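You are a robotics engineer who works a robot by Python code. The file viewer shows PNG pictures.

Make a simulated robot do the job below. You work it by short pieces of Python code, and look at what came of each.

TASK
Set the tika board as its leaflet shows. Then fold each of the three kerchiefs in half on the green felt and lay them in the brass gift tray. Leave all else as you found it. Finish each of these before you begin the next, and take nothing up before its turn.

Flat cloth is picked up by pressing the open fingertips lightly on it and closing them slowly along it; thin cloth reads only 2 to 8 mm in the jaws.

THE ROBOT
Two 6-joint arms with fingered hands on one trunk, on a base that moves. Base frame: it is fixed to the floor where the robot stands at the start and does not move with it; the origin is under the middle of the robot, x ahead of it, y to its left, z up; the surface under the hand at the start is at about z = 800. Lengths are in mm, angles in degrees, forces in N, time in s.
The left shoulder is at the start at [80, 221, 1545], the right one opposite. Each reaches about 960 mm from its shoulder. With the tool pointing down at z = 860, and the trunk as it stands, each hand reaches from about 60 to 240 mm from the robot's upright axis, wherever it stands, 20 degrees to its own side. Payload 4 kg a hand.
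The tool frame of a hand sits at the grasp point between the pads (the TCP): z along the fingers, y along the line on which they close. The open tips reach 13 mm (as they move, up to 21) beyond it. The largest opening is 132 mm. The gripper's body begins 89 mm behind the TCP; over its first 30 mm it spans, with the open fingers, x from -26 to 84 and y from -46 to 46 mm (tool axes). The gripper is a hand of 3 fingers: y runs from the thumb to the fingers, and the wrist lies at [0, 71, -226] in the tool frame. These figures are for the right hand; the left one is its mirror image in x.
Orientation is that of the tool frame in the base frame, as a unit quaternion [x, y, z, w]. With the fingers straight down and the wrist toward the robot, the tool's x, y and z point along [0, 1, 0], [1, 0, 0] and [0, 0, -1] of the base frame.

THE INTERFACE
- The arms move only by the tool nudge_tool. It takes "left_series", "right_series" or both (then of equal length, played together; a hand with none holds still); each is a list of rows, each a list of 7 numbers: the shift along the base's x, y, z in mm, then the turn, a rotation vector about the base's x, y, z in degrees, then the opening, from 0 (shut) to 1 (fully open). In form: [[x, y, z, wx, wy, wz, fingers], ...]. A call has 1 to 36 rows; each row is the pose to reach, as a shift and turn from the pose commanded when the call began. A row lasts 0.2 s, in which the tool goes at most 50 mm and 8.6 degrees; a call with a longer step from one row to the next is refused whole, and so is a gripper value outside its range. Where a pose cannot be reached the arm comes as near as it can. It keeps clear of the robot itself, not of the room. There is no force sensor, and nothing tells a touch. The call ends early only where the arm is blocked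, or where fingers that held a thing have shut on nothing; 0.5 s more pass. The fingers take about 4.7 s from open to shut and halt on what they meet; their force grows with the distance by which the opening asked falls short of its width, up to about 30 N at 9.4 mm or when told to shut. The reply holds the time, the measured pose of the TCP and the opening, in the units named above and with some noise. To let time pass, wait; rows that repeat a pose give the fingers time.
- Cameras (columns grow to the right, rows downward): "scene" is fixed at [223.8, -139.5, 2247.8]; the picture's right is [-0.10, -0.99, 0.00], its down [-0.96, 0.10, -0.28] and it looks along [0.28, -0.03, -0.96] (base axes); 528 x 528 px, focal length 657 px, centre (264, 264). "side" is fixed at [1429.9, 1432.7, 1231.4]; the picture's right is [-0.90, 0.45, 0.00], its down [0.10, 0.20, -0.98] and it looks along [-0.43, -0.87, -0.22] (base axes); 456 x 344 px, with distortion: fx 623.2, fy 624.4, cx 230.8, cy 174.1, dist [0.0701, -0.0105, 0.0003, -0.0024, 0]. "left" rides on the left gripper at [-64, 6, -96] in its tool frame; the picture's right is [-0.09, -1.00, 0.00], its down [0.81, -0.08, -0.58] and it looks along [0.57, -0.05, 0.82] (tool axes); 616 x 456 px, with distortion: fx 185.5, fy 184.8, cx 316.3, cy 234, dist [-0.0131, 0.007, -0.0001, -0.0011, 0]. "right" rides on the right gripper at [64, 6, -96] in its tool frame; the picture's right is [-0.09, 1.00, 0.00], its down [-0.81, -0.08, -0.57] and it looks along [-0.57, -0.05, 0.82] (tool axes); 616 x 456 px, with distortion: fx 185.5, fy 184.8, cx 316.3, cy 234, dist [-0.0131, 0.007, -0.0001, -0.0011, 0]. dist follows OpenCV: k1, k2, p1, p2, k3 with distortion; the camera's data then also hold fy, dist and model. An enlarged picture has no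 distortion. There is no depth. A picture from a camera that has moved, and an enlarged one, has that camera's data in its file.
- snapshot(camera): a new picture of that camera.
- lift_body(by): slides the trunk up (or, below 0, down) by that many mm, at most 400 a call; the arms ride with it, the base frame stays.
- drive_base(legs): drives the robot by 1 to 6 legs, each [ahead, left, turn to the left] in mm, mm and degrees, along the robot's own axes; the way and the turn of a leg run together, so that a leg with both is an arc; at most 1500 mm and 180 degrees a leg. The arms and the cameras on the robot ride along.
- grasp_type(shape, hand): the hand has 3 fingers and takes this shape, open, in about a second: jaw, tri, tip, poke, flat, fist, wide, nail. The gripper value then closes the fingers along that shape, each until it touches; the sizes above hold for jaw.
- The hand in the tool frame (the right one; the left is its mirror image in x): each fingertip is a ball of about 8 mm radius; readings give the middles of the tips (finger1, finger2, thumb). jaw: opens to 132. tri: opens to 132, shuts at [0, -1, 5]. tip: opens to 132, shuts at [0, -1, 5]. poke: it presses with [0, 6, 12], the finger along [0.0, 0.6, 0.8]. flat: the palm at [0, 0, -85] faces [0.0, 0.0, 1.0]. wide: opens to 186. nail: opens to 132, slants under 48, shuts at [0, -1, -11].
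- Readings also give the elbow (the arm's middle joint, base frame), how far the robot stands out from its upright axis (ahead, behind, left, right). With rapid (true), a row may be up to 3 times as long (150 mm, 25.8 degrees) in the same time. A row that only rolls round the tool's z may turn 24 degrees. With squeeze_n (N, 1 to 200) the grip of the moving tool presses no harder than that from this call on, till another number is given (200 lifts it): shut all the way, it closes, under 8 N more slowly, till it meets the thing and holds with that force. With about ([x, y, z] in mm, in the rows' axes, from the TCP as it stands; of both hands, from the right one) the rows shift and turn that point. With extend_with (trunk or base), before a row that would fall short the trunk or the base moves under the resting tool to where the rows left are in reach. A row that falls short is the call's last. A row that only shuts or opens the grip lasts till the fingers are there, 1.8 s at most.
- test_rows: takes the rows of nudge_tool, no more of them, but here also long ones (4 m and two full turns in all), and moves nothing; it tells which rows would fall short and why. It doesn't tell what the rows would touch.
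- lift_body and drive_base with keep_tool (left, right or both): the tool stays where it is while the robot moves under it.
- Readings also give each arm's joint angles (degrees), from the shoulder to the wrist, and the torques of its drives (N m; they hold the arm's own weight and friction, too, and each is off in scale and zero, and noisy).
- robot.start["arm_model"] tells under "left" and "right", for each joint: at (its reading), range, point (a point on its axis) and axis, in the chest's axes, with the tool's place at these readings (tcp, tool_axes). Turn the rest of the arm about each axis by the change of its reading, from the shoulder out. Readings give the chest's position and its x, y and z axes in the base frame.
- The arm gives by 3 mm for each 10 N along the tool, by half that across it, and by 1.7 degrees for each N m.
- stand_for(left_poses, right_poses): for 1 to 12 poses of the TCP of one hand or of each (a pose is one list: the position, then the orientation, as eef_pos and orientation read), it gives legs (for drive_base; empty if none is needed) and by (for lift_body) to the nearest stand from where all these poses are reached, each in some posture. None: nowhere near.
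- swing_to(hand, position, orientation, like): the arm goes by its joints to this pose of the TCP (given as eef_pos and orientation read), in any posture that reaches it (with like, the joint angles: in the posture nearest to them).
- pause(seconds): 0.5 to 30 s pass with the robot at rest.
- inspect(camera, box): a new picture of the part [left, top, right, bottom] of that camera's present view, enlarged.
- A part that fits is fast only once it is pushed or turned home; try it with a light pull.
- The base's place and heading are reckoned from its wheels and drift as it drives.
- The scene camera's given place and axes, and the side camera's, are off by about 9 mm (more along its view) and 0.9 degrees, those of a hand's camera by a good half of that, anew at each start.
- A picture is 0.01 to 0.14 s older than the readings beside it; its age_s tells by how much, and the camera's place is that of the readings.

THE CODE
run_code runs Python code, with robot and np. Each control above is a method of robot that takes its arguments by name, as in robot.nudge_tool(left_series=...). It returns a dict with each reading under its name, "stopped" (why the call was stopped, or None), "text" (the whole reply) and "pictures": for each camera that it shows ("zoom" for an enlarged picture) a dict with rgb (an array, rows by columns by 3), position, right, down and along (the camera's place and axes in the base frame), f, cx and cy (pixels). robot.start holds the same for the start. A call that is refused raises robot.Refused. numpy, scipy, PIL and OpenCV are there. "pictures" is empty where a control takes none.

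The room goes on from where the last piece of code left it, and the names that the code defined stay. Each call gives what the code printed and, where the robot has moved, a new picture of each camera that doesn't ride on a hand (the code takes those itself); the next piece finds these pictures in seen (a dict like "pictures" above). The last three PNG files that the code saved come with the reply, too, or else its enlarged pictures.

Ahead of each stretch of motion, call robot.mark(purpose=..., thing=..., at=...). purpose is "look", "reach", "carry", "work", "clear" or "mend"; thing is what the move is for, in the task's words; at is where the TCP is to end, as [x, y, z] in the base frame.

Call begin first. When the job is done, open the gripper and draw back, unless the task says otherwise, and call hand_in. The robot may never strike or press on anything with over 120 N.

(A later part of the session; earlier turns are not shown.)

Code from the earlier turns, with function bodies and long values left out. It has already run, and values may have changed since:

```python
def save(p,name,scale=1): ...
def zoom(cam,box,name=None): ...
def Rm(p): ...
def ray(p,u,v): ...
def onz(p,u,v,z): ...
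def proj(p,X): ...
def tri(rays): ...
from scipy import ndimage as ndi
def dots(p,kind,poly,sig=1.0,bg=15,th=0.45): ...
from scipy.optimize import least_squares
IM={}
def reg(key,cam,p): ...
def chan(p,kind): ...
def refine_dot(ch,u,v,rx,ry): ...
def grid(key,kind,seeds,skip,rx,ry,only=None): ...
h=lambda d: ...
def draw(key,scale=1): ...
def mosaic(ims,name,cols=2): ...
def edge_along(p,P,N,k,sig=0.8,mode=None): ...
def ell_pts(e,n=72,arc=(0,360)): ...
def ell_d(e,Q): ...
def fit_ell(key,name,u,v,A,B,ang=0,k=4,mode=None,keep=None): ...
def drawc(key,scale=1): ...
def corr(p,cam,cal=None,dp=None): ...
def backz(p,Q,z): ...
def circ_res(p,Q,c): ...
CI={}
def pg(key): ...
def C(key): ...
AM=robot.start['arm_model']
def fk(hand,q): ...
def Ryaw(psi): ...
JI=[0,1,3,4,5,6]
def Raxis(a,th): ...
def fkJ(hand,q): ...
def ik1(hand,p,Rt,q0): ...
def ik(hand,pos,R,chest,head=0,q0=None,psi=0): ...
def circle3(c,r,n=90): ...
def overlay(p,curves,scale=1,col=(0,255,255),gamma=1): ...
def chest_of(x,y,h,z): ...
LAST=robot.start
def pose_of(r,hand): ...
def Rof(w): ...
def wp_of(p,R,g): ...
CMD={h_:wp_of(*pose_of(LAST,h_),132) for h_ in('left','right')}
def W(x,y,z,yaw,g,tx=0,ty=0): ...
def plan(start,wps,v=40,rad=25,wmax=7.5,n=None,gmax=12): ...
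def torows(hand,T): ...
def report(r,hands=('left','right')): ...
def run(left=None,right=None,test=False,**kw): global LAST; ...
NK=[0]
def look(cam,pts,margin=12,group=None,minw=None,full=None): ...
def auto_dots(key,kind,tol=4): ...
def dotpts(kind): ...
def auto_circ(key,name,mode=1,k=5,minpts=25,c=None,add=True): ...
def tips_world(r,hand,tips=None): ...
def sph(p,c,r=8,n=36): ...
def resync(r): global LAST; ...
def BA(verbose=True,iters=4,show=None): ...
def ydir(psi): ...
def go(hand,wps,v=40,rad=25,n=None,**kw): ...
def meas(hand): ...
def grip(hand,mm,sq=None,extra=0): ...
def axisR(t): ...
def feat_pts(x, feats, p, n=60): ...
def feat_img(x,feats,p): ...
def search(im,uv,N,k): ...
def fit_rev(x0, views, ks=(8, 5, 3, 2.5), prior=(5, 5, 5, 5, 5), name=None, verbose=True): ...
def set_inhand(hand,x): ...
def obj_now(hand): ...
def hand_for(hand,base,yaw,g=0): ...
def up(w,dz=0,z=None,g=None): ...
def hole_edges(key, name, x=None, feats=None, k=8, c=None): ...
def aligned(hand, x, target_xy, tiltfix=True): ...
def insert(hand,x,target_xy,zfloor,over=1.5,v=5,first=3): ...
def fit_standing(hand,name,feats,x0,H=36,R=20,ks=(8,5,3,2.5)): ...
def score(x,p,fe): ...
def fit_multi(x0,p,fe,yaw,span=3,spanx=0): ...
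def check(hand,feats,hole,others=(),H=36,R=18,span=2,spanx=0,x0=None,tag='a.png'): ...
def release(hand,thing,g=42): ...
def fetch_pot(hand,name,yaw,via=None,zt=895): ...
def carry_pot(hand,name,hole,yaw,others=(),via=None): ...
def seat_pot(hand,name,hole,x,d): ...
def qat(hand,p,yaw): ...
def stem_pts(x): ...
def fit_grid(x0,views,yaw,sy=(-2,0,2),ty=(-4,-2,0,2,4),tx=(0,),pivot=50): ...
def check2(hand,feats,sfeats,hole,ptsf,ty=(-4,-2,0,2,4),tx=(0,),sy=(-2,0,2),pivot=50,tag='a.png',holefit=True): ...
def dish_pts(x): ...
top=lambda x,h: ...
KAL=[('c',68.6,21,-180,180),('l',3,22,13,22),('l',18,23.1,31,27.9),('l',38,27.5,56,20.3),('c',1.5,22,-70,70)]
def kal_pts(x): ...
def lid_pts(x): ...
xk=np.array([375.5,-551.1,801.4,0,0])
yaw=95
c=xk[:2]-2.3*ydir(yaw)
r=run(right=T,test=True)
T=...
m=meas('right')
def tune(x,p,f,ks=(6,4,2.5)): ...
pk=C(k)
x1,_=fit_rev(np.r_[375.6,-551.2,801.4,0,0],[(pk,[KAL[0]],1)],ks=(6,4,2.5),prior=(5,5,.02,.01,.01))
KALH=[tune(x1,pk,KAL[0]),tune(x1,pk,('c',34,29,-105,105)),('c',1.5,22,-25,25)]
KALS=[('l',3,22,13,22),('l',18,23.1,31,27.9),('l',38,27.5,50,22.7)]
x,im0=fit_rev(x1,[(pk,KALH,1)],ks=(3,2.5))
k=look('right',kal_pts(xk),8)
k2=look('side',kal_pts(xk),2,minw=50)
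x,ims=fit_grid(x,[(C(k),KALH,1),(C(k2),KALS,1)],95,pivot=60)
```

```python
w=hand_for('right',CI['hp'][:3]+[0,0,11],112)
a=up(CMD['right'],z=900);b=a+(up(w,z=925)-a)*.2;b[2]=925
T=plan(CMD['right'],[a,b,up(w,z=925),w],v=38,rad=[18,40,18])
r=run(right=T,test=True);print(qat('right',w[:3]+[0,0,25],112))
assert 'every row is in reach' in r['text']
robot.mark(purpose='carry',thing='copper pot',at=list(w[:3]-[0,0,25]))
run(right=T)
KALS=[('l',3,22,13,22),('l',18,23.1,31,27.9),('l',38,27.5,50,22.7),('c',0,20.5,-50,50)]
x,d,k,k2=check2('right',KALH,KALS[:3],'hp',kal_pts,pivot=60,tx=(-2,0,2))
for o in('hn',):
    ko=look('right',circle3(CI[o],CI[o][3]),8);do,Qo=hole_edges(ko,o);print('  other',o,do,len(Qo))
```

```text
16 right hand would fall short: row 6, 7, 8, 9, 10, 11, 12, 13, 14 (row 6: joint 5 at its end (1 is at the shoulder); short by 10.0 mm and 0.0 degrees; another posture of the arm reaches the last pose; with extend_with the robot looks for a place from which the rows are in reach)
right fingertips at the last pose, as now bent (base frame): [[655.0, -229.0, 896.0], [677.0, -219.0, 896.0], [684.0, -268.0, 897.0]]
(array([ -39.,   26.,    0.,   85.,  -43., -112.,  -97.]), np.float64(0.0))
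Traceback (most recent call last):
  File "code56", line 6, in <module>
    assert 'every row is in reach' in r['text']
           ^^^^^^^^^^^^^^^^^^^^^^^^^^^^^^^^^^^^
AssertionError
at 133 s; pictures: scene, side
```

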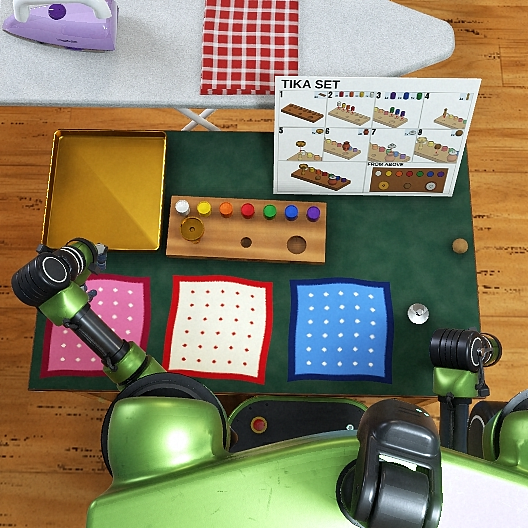

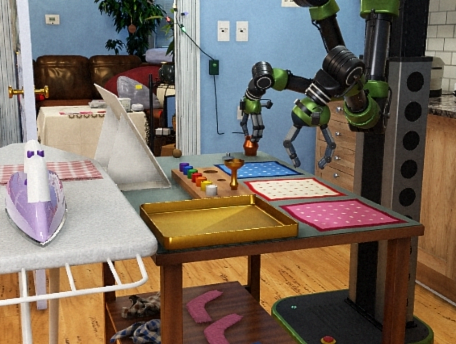

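```python
def pathq(hand,T,chest=None,head=None,q0=None):
    q=np.array(LAST[hand+'_joint angles'] if q0 is None else q0);Q=[];E=[];rg=np.array(AM[hand]['range'])[JI]
    for w in T:
        q,e=ik(hand,w[:3],Rof(w),np.array(LAST['chest position']) if chest is None else chest,LAST['robot x, y, heading'][2] if head is None else head,q,psi=w[3]);Q.append(q[JI]);E.append(e)
    Q=np.array(Q);return dict(err=round(max(E),1),margin=np.minimum(Q-rg[:,0],rg[:,1]-Q).min(0).round(0))
w=hand_for('right',CI['hp'][:3]+[0,0,11],132)
a=up(CMD['right'],z=900);b=a+(up(w,z=922)-a)*.2;b[2]=920;b[3]=112
T=plan(CMD['right'],[a,b,up(w,z=922),w],v=38,rad=[18,40,18]);print(pathq('right',T))
r=run(right=T,test=True)
assert 'every row is in reach' in r['text']
robot.mark(purpose='carry',thing='copper pot',at=list(w[:3]-[0,0,25]))
run(right=T)
KALS=[('l',3,22,13,22),('l',18,23.1,31,27.9),('l',38,27.5,50,22.7),('c',0,20.5,-50,50)]
x,d,k,k2=check2('right',KALH,KALS[:3],'hp',kal_pts,pivot=60,tx=(-2,0,2))
for o in('hn',):
    ko=look('right',circle3(CI[o],CI[o][3]),8);do,Qo=hole_edges(ko,o);print('  other',o,do,len(Qo))
```

```text
{'err': np.float64(0.0), 'margin': array([ 69.,  35.,   6., 122.,   6.,  55.])}
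16 every row is in reach
right fingertips at the last pose, as now bent (base frame): [[651.0, -237.0, 896.0], [668.0, -219.0, 896.0], [692.0, -264.0, 897.0]]
t 137.1 stopped None
right meas [ 675.5  -245.3   899.7   131.94    0.83    0.07   31.8 ] err [ 0.55  0.28 -1.6  -0.06  0.13 -0.16] q [ -39.   21.    0.   90.  -39.  -99. -111.] tq [-0.14, 16.07, -0.64, 8.84, -0.78, 0.07, 0.1]
  inliers [(50, 60, -0.06), (18, 35, 0.15), (8, 8, -0.03)]
  inliers [(23, 24, 0.02), (23, 24, 0.06), (16, 24, -0.06)]
fit [ 675.8  -243.06  836.52    0.21   -0.43] sd [0.07 0.1  0.12 0.09 0.08]
moved in hand [ 0.76  0.61 -0.29  0.08 -0.26]
in hand (array([-1.17,  0.72, 63.2 ]), array([-0.  ,  0.01, -1.  ]))
hole hp [-0.03 -0.05] 37
off [1.49 1.03 9.11]
  other hn None 0
at 137 s; pictures: scene, side, a.png
```

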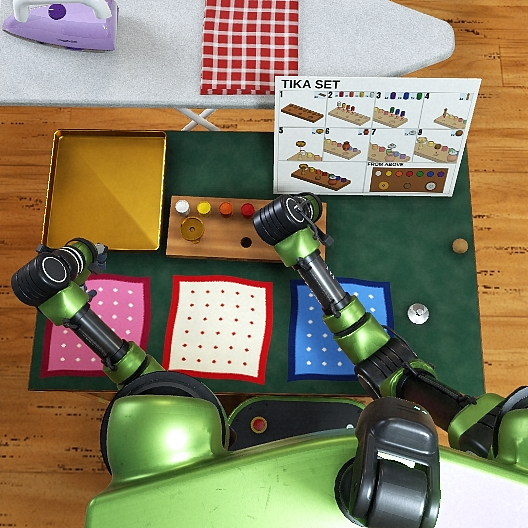

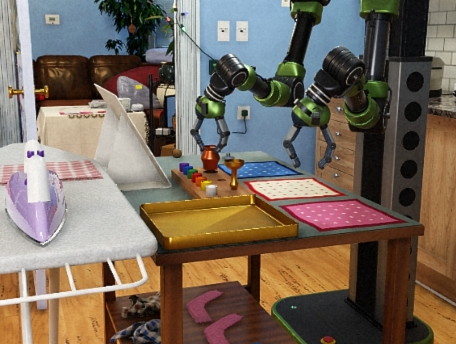

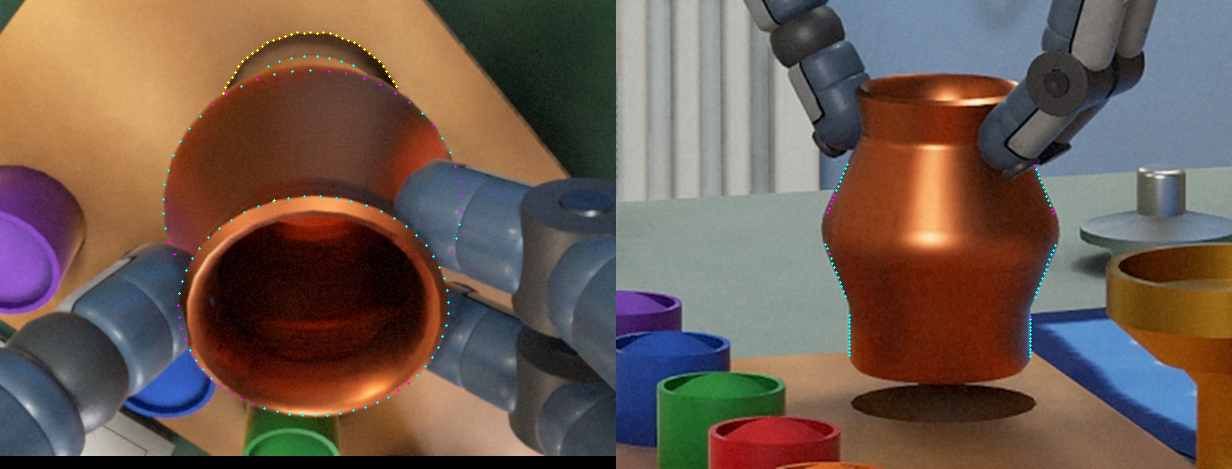

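```python
insert('right',x,CI['hp'][:2]+d,813.3,over=1.8,v=4.5,first=2.5)
x,d,k,k2=check2('right',KALH[:2],KALS[1:3],'hp',kal_pts,pivot=60,ty=(-1,0,1),sy=(-1,0,1),holefit=False)
```

```text
t 139.2 stopped None
right meas [ 675.3  -243.4   882.6   131.94    0.45    0.42   32.3 ] err [ 1.4   3.03  6.32 -0.06 -0.03 -0.25] q [ -39.   21.    0.   87.  -39.  -97. -109.] tq [2.66, 7.58, -1.45, 2.83, -0.67, -0.7, -0.07]
  inliers [(34, 60, -0.06), (16, 35, -0.0)]
  inliers [(14, 24, 0.36), (22, 24, 0.15)]
fit [ 675.63 -242.47  822.03   -0.2    -1.62] sd [0.23 0.22 0.13 0.22 0.25]
moved in hand [ 0.41 -0.89  2.62 -0.03 -1.54]
in hand (array([-0.88, -0.19, 60.58]), array([ 0.02,  0.03, -1.  ]))
off [ 1.32  1.62 -5.39]
at 139 s; pictures: scene, side, a.png
```

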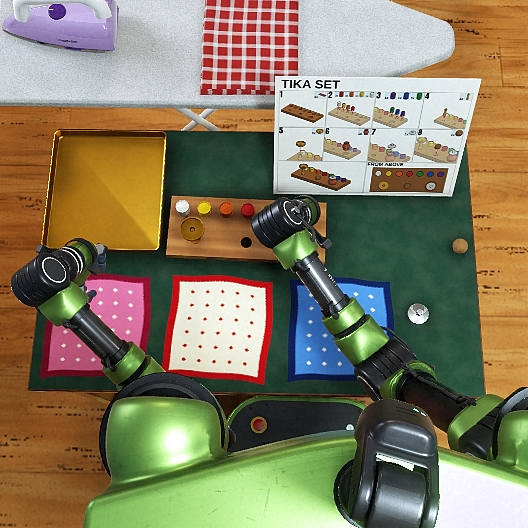

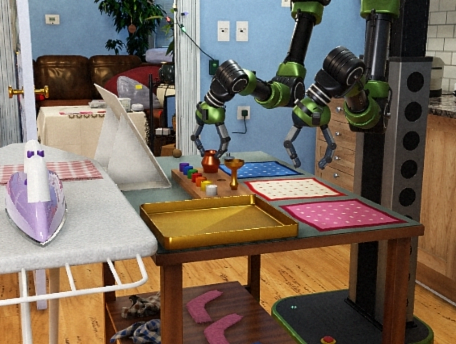

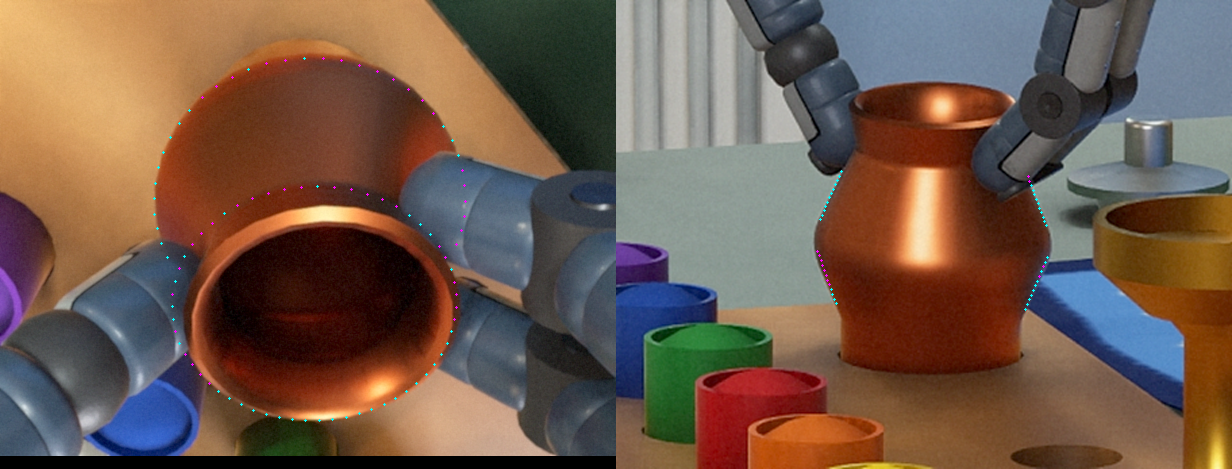

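```python
KALS2=[('l',8,22,13,22),('l',18,23.1,31,27.9),('l',38,27.5,50,22.7),('c',67.9,21,60,300)]
x0=obj_now('right');x0[2]=823
xj,ims=fit_grid(x0,[(C(k),KALH[:2],1),(C(k2),KALS2,1)],132,sy=(0,),ty=(-1,1,3,5),tx=(-11,-9,-7,-5,-3),pivot=30);mosaic(ims,'a.png')
print(xj[:3]-CI['hp'][:3])
kb=look('scene',np.array([CI['hn'][:3],CI['h1'][:3]]),12);print(auto_circ(kb,'hn',1,4,add=False))
```

```text
inliers [(51, 60, 0.09), (11, 35, -0.43)]
  inliers [(24, 24, -0.09), (13, 24, 0.24), (21, 24, 0.23), (27, 40, -0.13)]
fit [ 673.68 -246.65  821.93   -5.62    0.9 ] sd [0.13 0.19 0.07 0.17 0.12]
[-0.64 -2.56 -5.49]
(72, array([-0.03, -0.1 ]))
at 139 s; pictures: a.png
```

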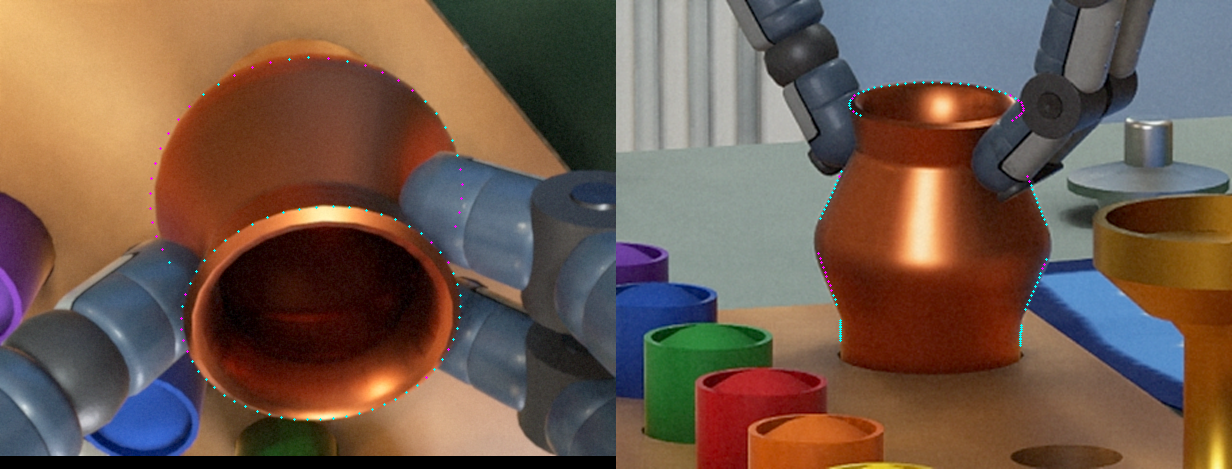

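```python
robot.mark(purpose='mend',thing='copper pot',at=list(CMD['right'][:3]+[0,0,21]))
khov,khov2=f'right#{NK[0]-5}',f'side#{NK[0]-4}'
go('right',[up(CMD['right'],21)],v=7)
x0=obj_now('right');P=np.vstack([kal_pts(x0),circle3(CI['hp'],23)])
k=look('right',P,8);k2=look('side',P,2,minw=50)
KALS2=[('l',3,22,13,22),('l',18,23.1,31,27.9),('l',38,27.5,50,22.7),('c',67.9,21,60,300),('c',0,20.5,-50,50)]
x0[3:]=0;x0[:3]=meas('right')[:3]+[.5,1,-63]
x,ims=fit_grid(x0,[(C(k),KALH,1),(C(k2),KALS2,1)],132,sy=(-1,1),ty=(-2,0,2,4),tx=(-8,-6,-4,-2,0),pivot=60)
d,Q=hole_edges(k,'hp',k=6);print(d,len(Q),x[:3]-CI['hp'][:3]);mosaic(ims,'a.png')
print([ (kk,IM[kk][1]['position']) for kk in list(IM)[-9:]])
```

```text
t 140.9 stopped None
right meas [ 673.9  -246.8   896.3   131.94    0.33    0.74   31.6 ] err [-0.   -0.37 -0.98 -0.06 -0.16  0.07] q [ -39.   21.    0.   89.  -39.  -99. -111.] tq [0.38, 16.14, -0.88, 8.5, -0.71, 0.1, 0.02]
  inliers [(51, 60, 0.13), (16, 35, -0.24), (8, 8, 0.11)]
  inliers [(22, 24, -0.02), (18, 24, -0.05), (18, 24, 0.14), (16, 40, 0.29), (15, 16, 0.01)]
fit [ 673.23 -246.66  833.79   -1.85    0.38] sd [0.07 0.12 0.07 0.1  0.07]
None 0 [-1.08 -2.57  6.38]
[('side#121', array([1429.9, 1432.7, 1231.4])), ('right#122', array([ 623.7, -284.4,  996.1])), ('side#123', array([1429.9, 1432.7, 1231.4])), ('right#124', array([ 623.7, -284.4,  996.1])), ('right#125', array([ 623.9, -281.9,  979.5])), ('side#126', array([1429.9, 1432.7, 1231.4])), ('scene#127', array([ 223.8, -139.5, 2247.8])), ('right#128', array([ 623. , -285.1,  993.6])), ('side#129', array([1429.9, 1432.7, 1231.4]))]
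at 141 s; pictures: scene, side, a.png
```

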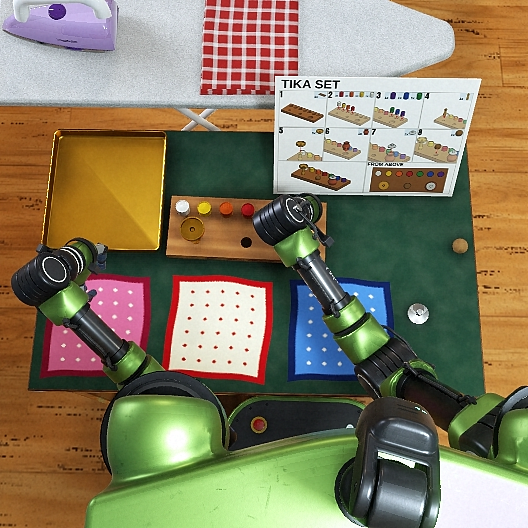

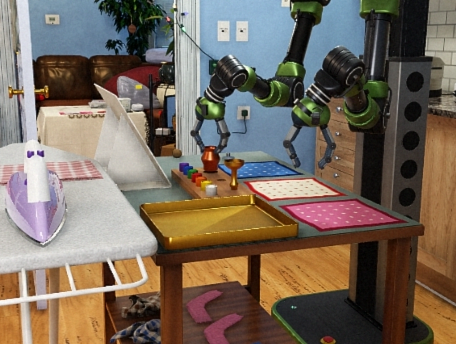

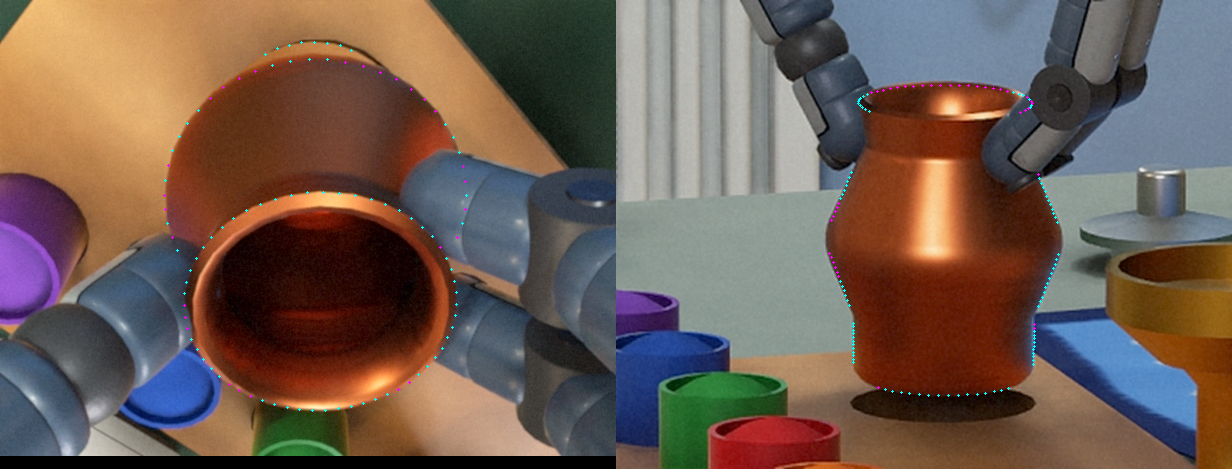

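```python
hc=CI['hp'];near=hc[:3]+np.r_[22*ydir(222),3]
kz=look('right',np.array([near]),2,minw=75);kz2=look('side',np.vstack([circle3(hc,24),circle3(hc+[0,0,20,0],24)]),1,minw=26)
p=C(kz);p2=C(kz2)
a=overlay(p,[circle3(hc,hc[3],60),feat_pts(x,[('c',1.5,22,-60,60)],p,90)[0]],1.4,gamma=.7)
b=overlay(p2,[circle3(hc,hc[3],30),feat_pts(x,[('c',0,20.5,-90,90),('l',2,22,14,22)],p2,40)[0]],1.85,gamma=.7)
p=C('right#122');xh,imh=fit_rev(np.array([675.8,-243.06,836.52,.21,-.43]),[(p,KALH,1),(C('side#123'),KALS2,1)],ks=(4,3,2.5))
mosaic([a,b],'a.png');mosaic(imh,'b.png')
c=overlay(C('side_pot'),[feat_pts(np.r_[375.6,-551.2,801.4,0,0],KALS2,C('side_pot'),40)[0][::2]],2.5,gamma=.7);mosaic([c],'c.png',1)
```

```text
inliers [(51, 60, 0.16), (19, 35, 0.28), (8, 8, 0.02)]
  inliers [(22, 24, -0.03), (20, 24, 0.0), (17, 24, -0.08), (15, 40, 0.04), (12, 16, 0.19)]
fit [ 675.79 -243.12  836.69    0.22   -0.46] sd [0.07 0.1  0.07 0.09 0.07]
at 141 s; pictures: a.png, b.png, c.png
```

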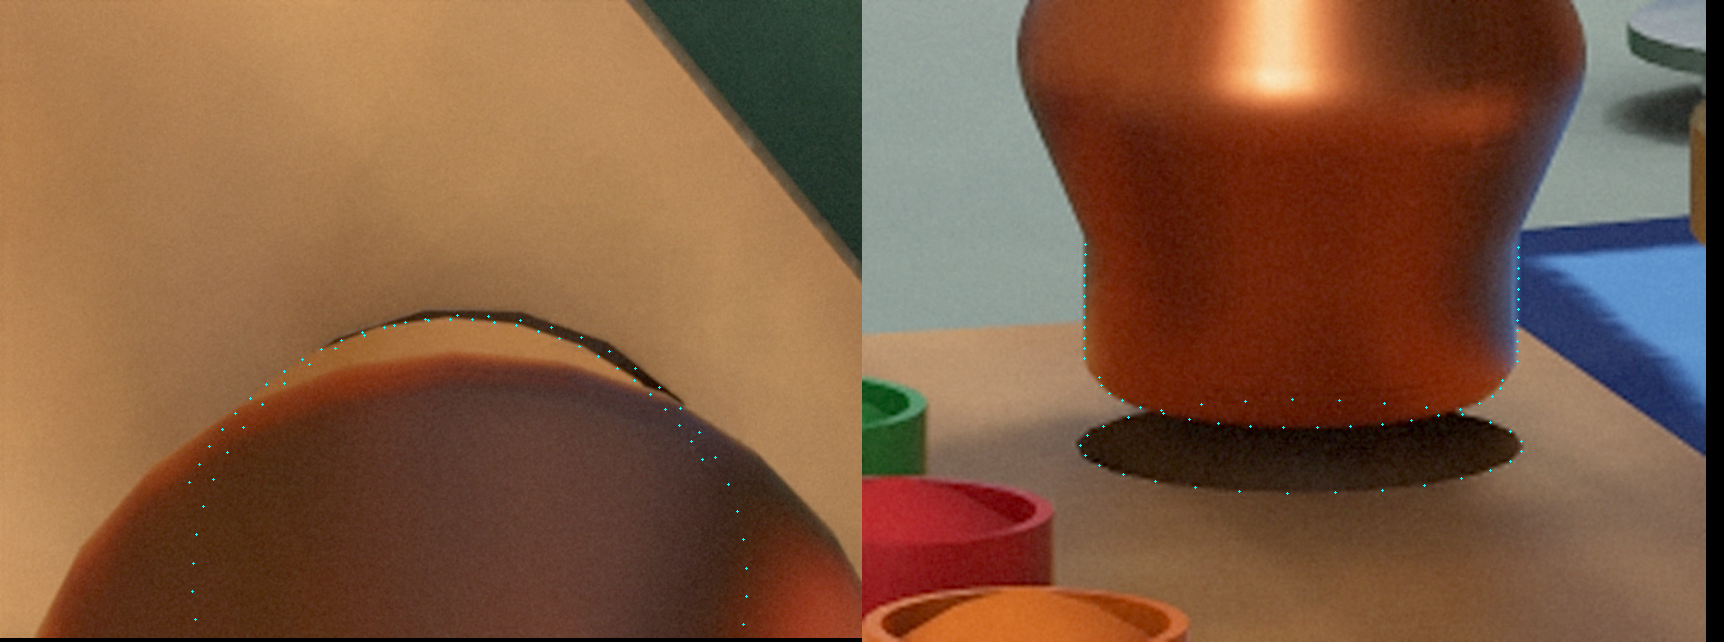

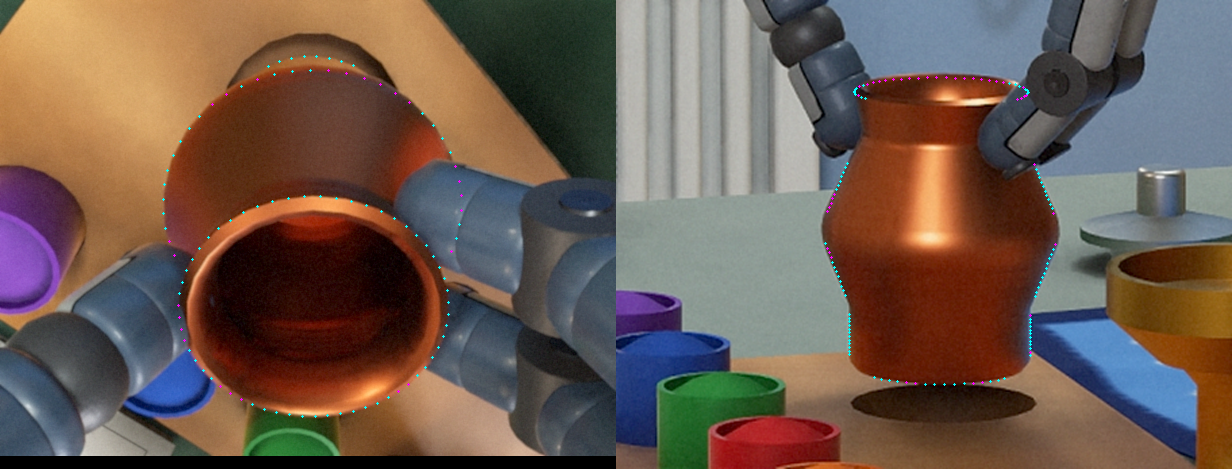

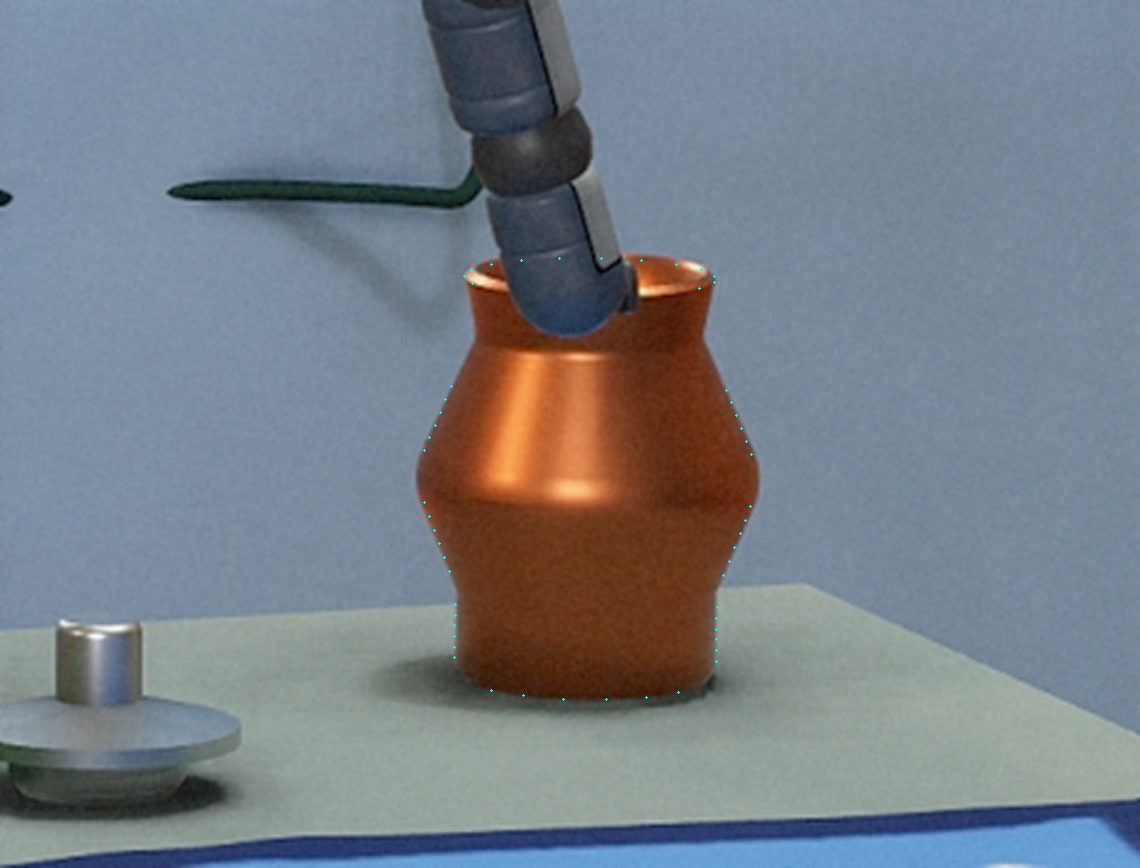

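```python
set_inhand('right',x)
tgt=CI['hp'][:2]+[-.15,-.15]
w=aligned('right',x,tgt)
go('right',[up(w,-.5),up(w,-3.8)],v=2.5,rad=.5)
def kal_check():
    x0=obj_now('right');P=np.vstack([kal_pts(x0),circle3(CI['hp'],23)])
    k=look('right',P,8);k2=look('side',P,2,minw=50)
    x,ims=fit_grid(x0,[(C(k),KALH,1),(C(k2),KALS2,1)],132,sy=(-1,1),ty=(-1,1),tx=(-2,0,2),pivot=60);print('pred',x0[:3]-CI['hp'][:3],x0[3:],'fit',x[:3]-CI['hp'][:3],x[3:])
    kz=look('right',np.array([near]),2,minw=75);p=C(kz)
    ims.append(overlay(p,[circle3(hc,hc[3],60),feat_pts(x,[('c',1.5,22,-60,60)],p,90)[0]],1,gamma=.7));mosaic(ims,'a.png',3);return x
x=kal_check()
```

```text
in hand (array([ 0.05, -0.26, 62.51]), array([-0.02,  0.03, -1.  ]))
t 142.0 stopped None
right meas [ 674.9  -245.6   893.2   131.98    2.32    0.03   31.6 ] err [ 0.48  0.43 -0.25 -0.02 -0.01 -0.25] q [ -38.   20.    0.   90.  -38.  -98. -110.] tq [-0.09, 15.81, -0.54, 7.67, -0.64, 0.24, 0.2]
  inliers [(52, 60, 0.15), (16, 35, -0.1), (8, 8, 0.04)]
  inliers [(24, 24, 0.19), (16, 24, 0.09), (17, 24, 0.2), (14, 40, -0.02), (16, 16, 0.18)]
fit [ 674.73 -243.5   830.77    0.09   -0.16] sd [0.08 0.12 0.06 0.11 0.08]
pred [0.69 0.8  3.32] [ 0.14 -0.33] fit [0.41 0.59 3.35] [ 0.09 -0.16]
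at 142 s; pictures: scene, side, a.png
```

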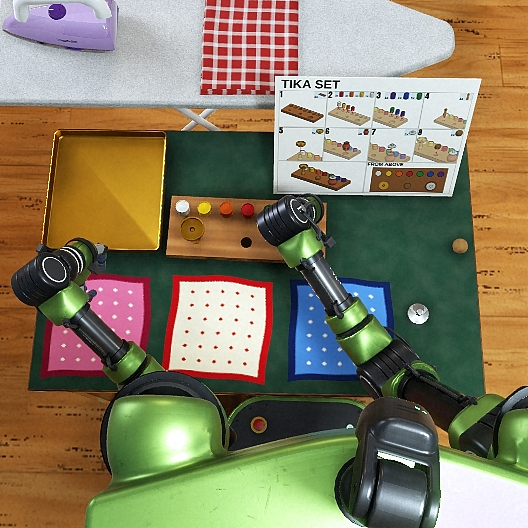

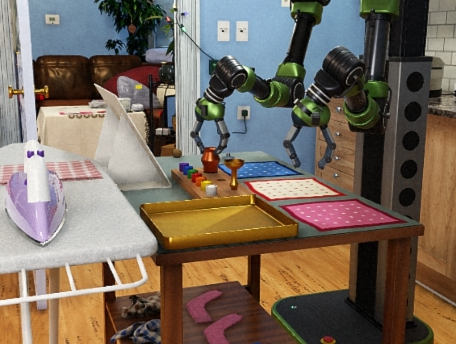

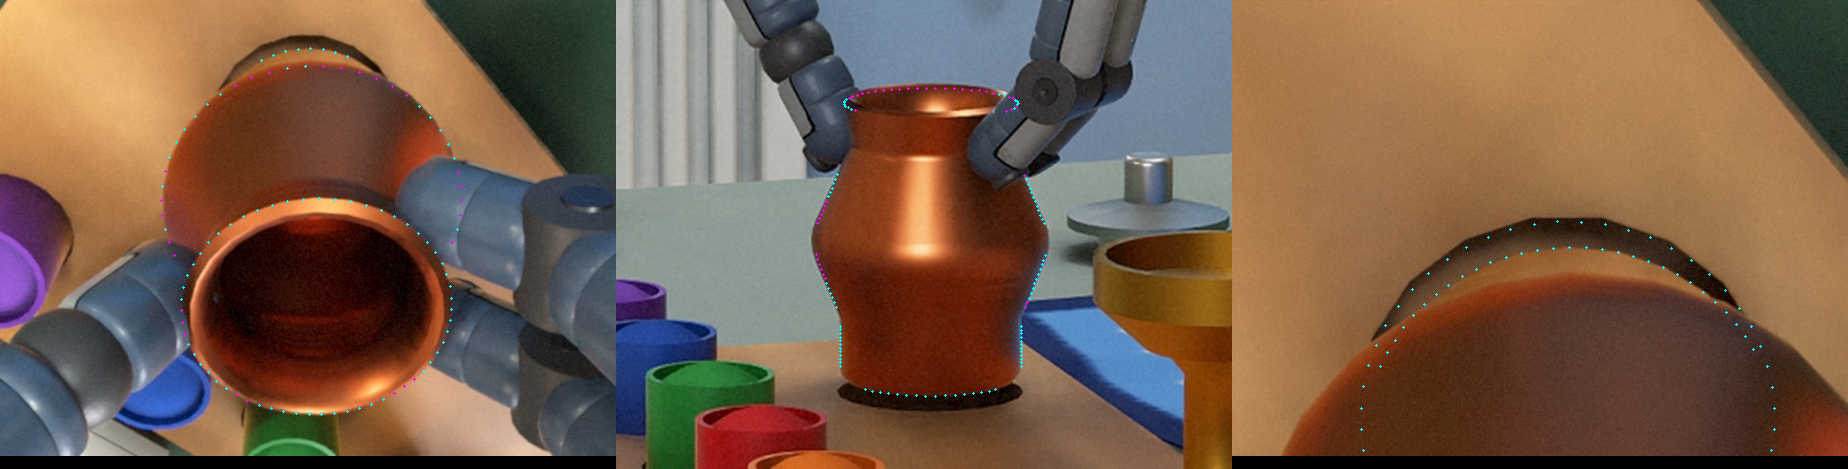

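```python
w=CMD['right'].copy();w[:2]+=[-.3,-.4]
go('right',[up(w,-1.2),up(w,-3.9)],v=2.5,rad=.5)
set_inhand('right',obj_now('right'));x=kal_check()
```

```text
t 143.1 stopped None
right meas [ 674.4  -246.5   889.2   131.98    2.32    0.03   31.6 ] err [ 0.28 -0.07 -0.35 -0.02 -0.01 -0.25] q [ -38.   20.    0.   90.  -37.  -97. -110.] tq [1.07, 15.18, -1.08, 8.3, -0.66, 0.22, 0.11]
in hand (array([ 0.05, -0.26, 62.51]), array([-0.02,  0.03, -1.  ]))
  inliers [(51, 60, -0.07), (13, 35, -0.11), (8, 8, -0.14)]
  inliers [(23, 24, 0.09), (17, 24, 0.24), (19, 24, 0.23), (16, 40, -0.16), (16, 16, -0.3)]
fit [ 674.38 -244.35  826.8    -0.03   -0.25] sd [0.1  0.13 0.07 0.11 0.1 ]
pred [ 0.19 -0.1  -0.68] [ 0.14 -0.33] fit [ 0.06 -0.25 -0.61] [-0.03 -0.25]
at 143 s; pictures: scene, side, a.png
```

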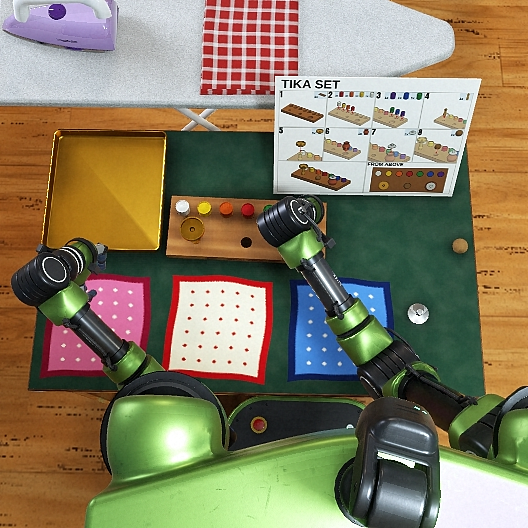

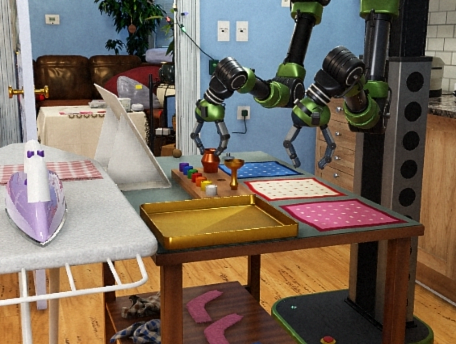

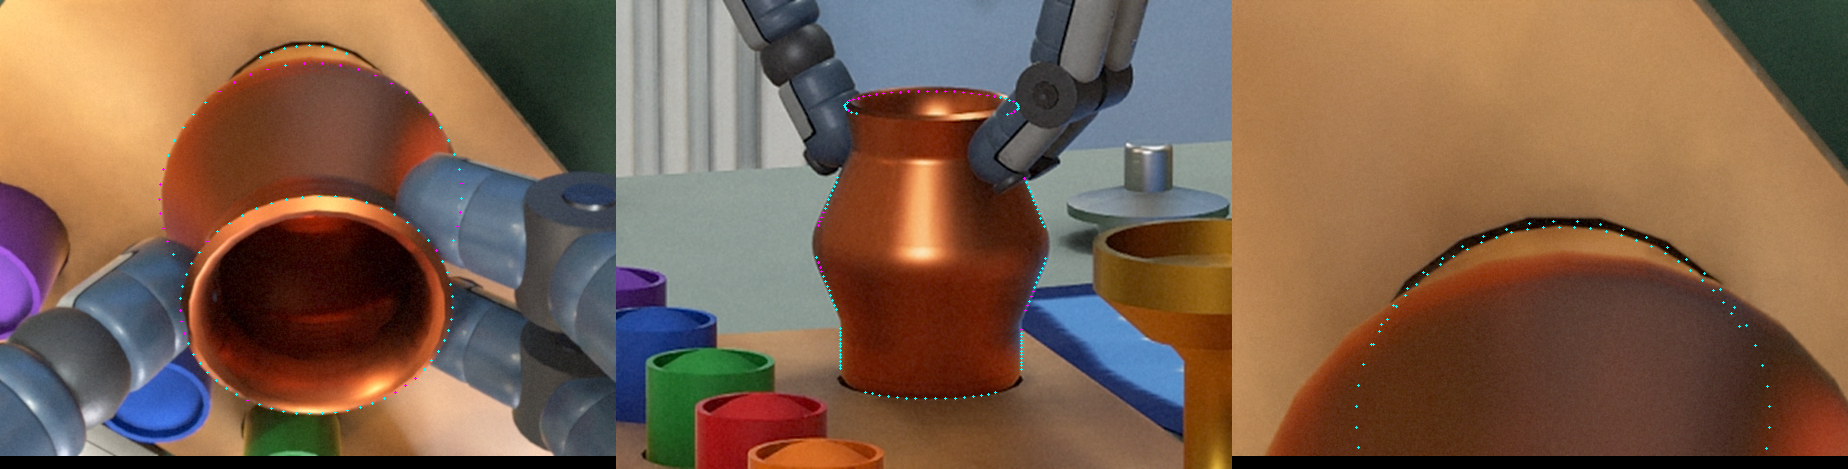

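```python
robot.mark(purpose='carry',thing='copper pot',at=list(CMD['right'][:3]-[0,0,14]))
go('right',[up(CMD['right'],-14.8)],v=3)
x,d,k,k2=check2('right',KALH[:2],KALS2[1:4],'hp',kal_pts,pivot=60,ty=(-1,1),sy=(-1,1),tx=(-4,0,4),holefit=False)
```

```text
t 144.8 stopped None
right meas [ 674.4  -246.    875.7   131.98    2.32    0.03   31.6 ] err [ 0.28  0.43  0.95 -0.02 -0.01 -0.25] q [ -38.   19.    0.   88.  -37.  -96. -108.] tq [1.05, 14.24, -0.77, 8.14, -0.49, 0.09, 0.13]
  inliers [(52, 60, 0.11), (13, 35, -0.14)]
  inliers [(16, 24, 0.05), (22, 24, 0.31), (31, 40, -0.1)]
fit [ 673.93 -245.02  813.71   -0.86    0.05] sd [0.16 0.23 0.08 0.2  0.14]
moved in hand [-0.57 -1.33  0.48 -1.    0.38]
in hand (array([ 1.34, -0.85, 61.98]), array([-0.04,  0.04, -1.  ]))
off [ -0.38  -0.92 -13.7 ]
at 145 s; pictures: scene, side, a.png
```

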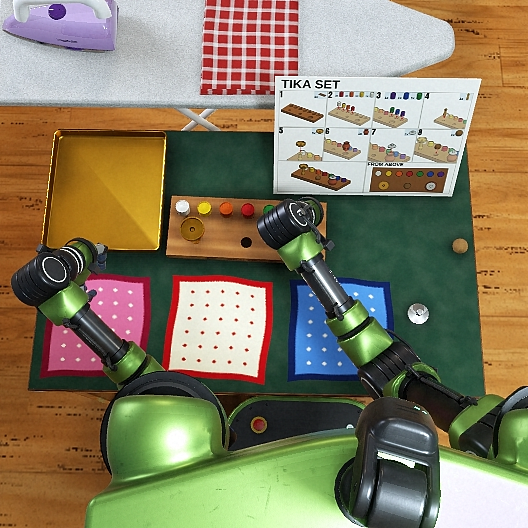

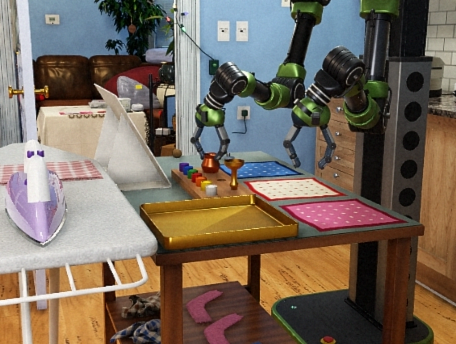

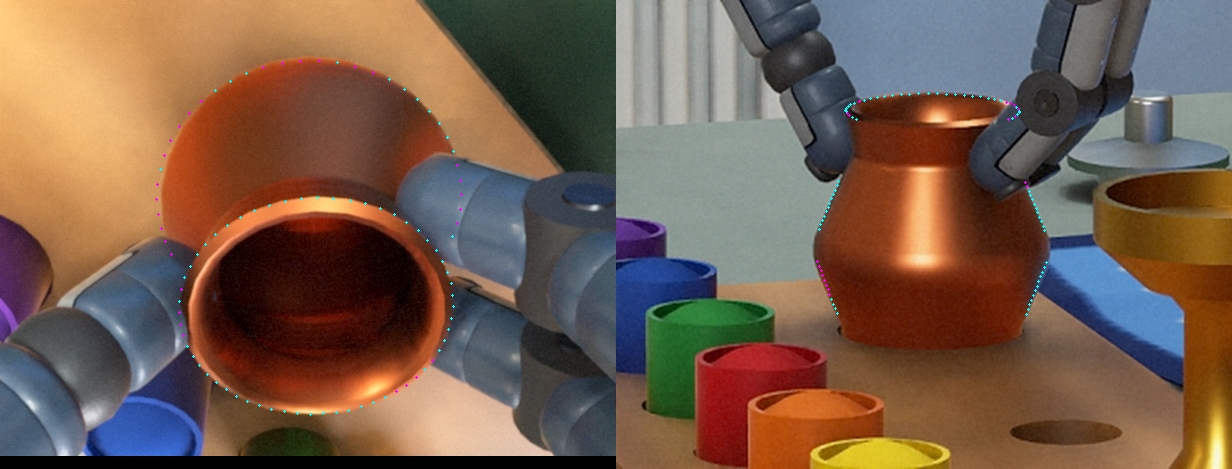

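```python
release('right','copper pot',56)
xp0=np.r_[CI['hp'][:2],813.4,0,0]
k=look('right',kal_pts(xp0),8);xp_h,im0=fit_rev(xp0,[(C(k),KALH[:1],1)],ks=(6,4,3,2.5),prior=(5,5,5,.05,.05))
xl=np.array([493.0,-496.8,801.4,0,0]);yaw=132;c=xl[:2]-4.8*ydir(yaw)
robot.mark(purpose='reach',thing='pot lid',at=[*c,828.5])
T=plan(CMD['right'],[up(CMD['right'],z=918),W(*c,880,yaw,32),W(*c,829,yaw,32)],v=36,rad=[12,25]);print(pathq('right',T),T[:4,:3],T[-5:,:3])
run(right=T)
LIDH=[('c',11,23,-180,180),('l',17,7,25,7),('c',8,23,-70,70)]
k=look('right',lid_pts(xl),8);pl_=C(k);x,im1=fit_rev(xl,[(pl_,LIDH,1)],ks=(6,4,3,2.5),prior=(5,5,5,.2,.2));m=meas('right');print('in tool',Rof(m).T@(x[:3]-m[:3]))
k1=look('side',kal_pts(xp0),2,minw=50);k2=look('scene',kal_pts(xp0),2,minw=50)
xp_f,im2=fit_rev(xp0,[(C(k1),KALS2[1:4],1),(C(k2),KALH[:1],1)],ks=(5,4,3,2.5),prior=(5,5,5,.2,.2))
print(top(xp_h,68),top(xp_f,68));mosaic(im0+im1+im2,'a.png')
```

```text
t 146.0 stopped None
right meas [ 674.1  -246.3   873.9   131.98    2.32    0.03   55.4 ] err [-0.02  0.13 -0.85 -0.02 -0.01 -0.25] q [ -38.   19.    0.   88.  -37.  -95. -108.] tq [1.0, 14.57, -0.04, 8.15, -0.61, 0.23, 0.12]
tips [[12.5, 36.1, 4.9], [-12.2, 34.9, 4.8], [-0.4, -36.6, 4.0]]
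  inliers [(53, 60, 0.01)]
fit [ 674.39 -244.03  813.35   -0.     -0.01] sd [0.11 0.1  0.14 0.05 0.05]
{'err': np.float64(0.0), 'margin': array([ 69.,  47.,  18., 127.,  14.,  39.])} [[ 674.12 -246.43  880.75]
 [ 674.12 -246.43  898.67]
 [ 665.18 -259.19  916.09]
 [ 644.82 -288.25  911.74]] [[ 522.65 -462.64  885.65]
 [ 502.68 -491.13  878.66]
 [ 496.21 -500.37  852.75]
 [ 496.21 -500.37  834.92]
 [ 496.21 -500.37  829.  ]]
t 149.5 stopped None
right meas [ 496.4  -500.4   828.6   131.94    0.04   -0.11   31.8 ] err [ 0.19 -0.03 -0.4  -0.06  0.04 -0.11] q [ -10.  -20.    0.  123.  -30.  -77. -129.] tq [-0.12, 2.89, -0.55, 7.81, -0.53, 0.21, 0.09]
  inliers [(49, 60, -0.12), (12, 24, -0.11), (13, 23, 0.04)]
fit [ 493.36 -496.8   801.51    0.18   -0.03] sd [0.11 0.1  0.2  0.25 0.18]
in tool [-0.09  4.73 27.09]
  inliers [(17, 24, -0.04), (23, 24, 0.14), (32, 40, 0.1)]
  inliers [(57, 60, 0.53)]
fit [ 674.3  -245.    813.48   -0.81    0.03] sd [0.19 0.47 0.11 0.42 0.16]
[ 674.38 -244.02  881.35] [ 674.34 -244.04  881.47]
at 150 s; pictures: scene, side, a.png
```

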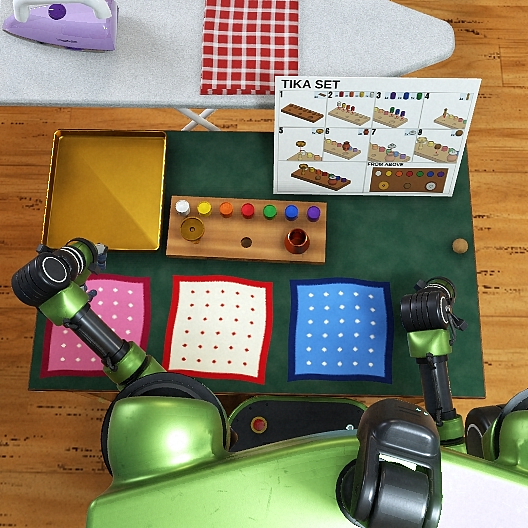

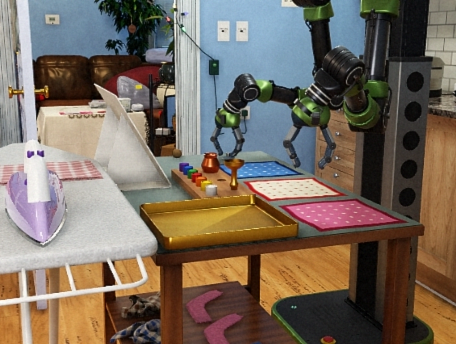

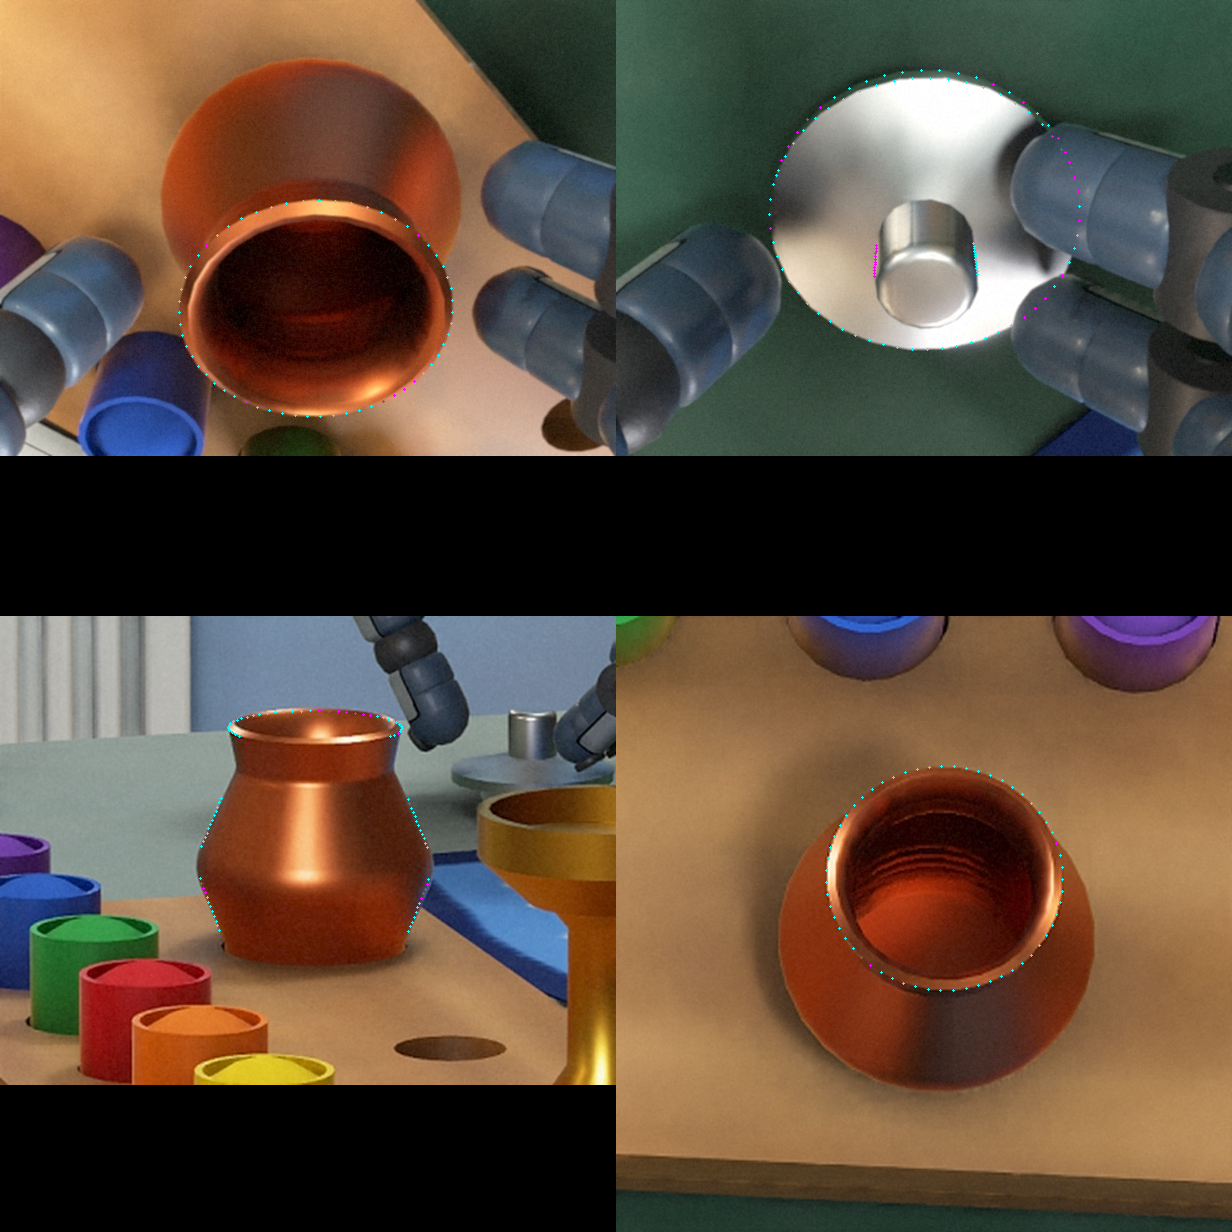

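```python
grip('right',0,sq=9)
LIDH=[('c',11,23,-180,180),('c',27.3,6.7,90,270),('c',8,23,-70,70)]
LIDH[1]=tune(x,pl_,LIDH[1])
LIDS=[('c',11,23,-100,100),('c',8,23,-80,80),('l',8.3,23,10.7,23)]
k=look('right',lid_pts(xl),8);k2=look('side',lid_pts(xl),2,minw=45)
x2,ims=fit_grid(x,[(C(k),LIDH,1)],132,sy=(-2,0,2),ty=(-4,0,4),pivot=20);set_inhand('right',x2)
ims.append(overlay(C(k2),[feat_pts(x2,LIDS,C(k2),30)[0]],1.35,gamma=.75));mosaic(ims,'a.png')
```

```text
t 151.8 stopped None
right meas [ 496.4  -500.3   828.8   131.94    0.04   -0.11    4.4 ] err [ 0.19  0.07 -0.2  -0.06  0.04 -0.11] q [ -10.  -20.    0.  123.  -30.  -77. -130.] tq [-0.59, 2.26, -0.49, 8.59, -0.59, 0.32, 0.09]
tips [[11.6, 9.0, 4.7], [-11.6, 9.3, 4.1], [-0.4, -9.4, 3.2]]
tuned ['c', 26.968904263206024, 6.766366777016468, 90, 270] 0.30928870093633865
  inliers [(33, 60, -0.16), (14, 30, 0.02), (15, 23, 0.2)]
fit [ 494.39 -497.45  801.9    -1.25   -2.76] sd [0.14 0.12 0.23 0.4  0.36]
in hand (array([-0.36,  3.48, 26.89]), array([ 0.02,  0.05, -1.  ]))
at 152 s; pictures: scene, side, a.png
```

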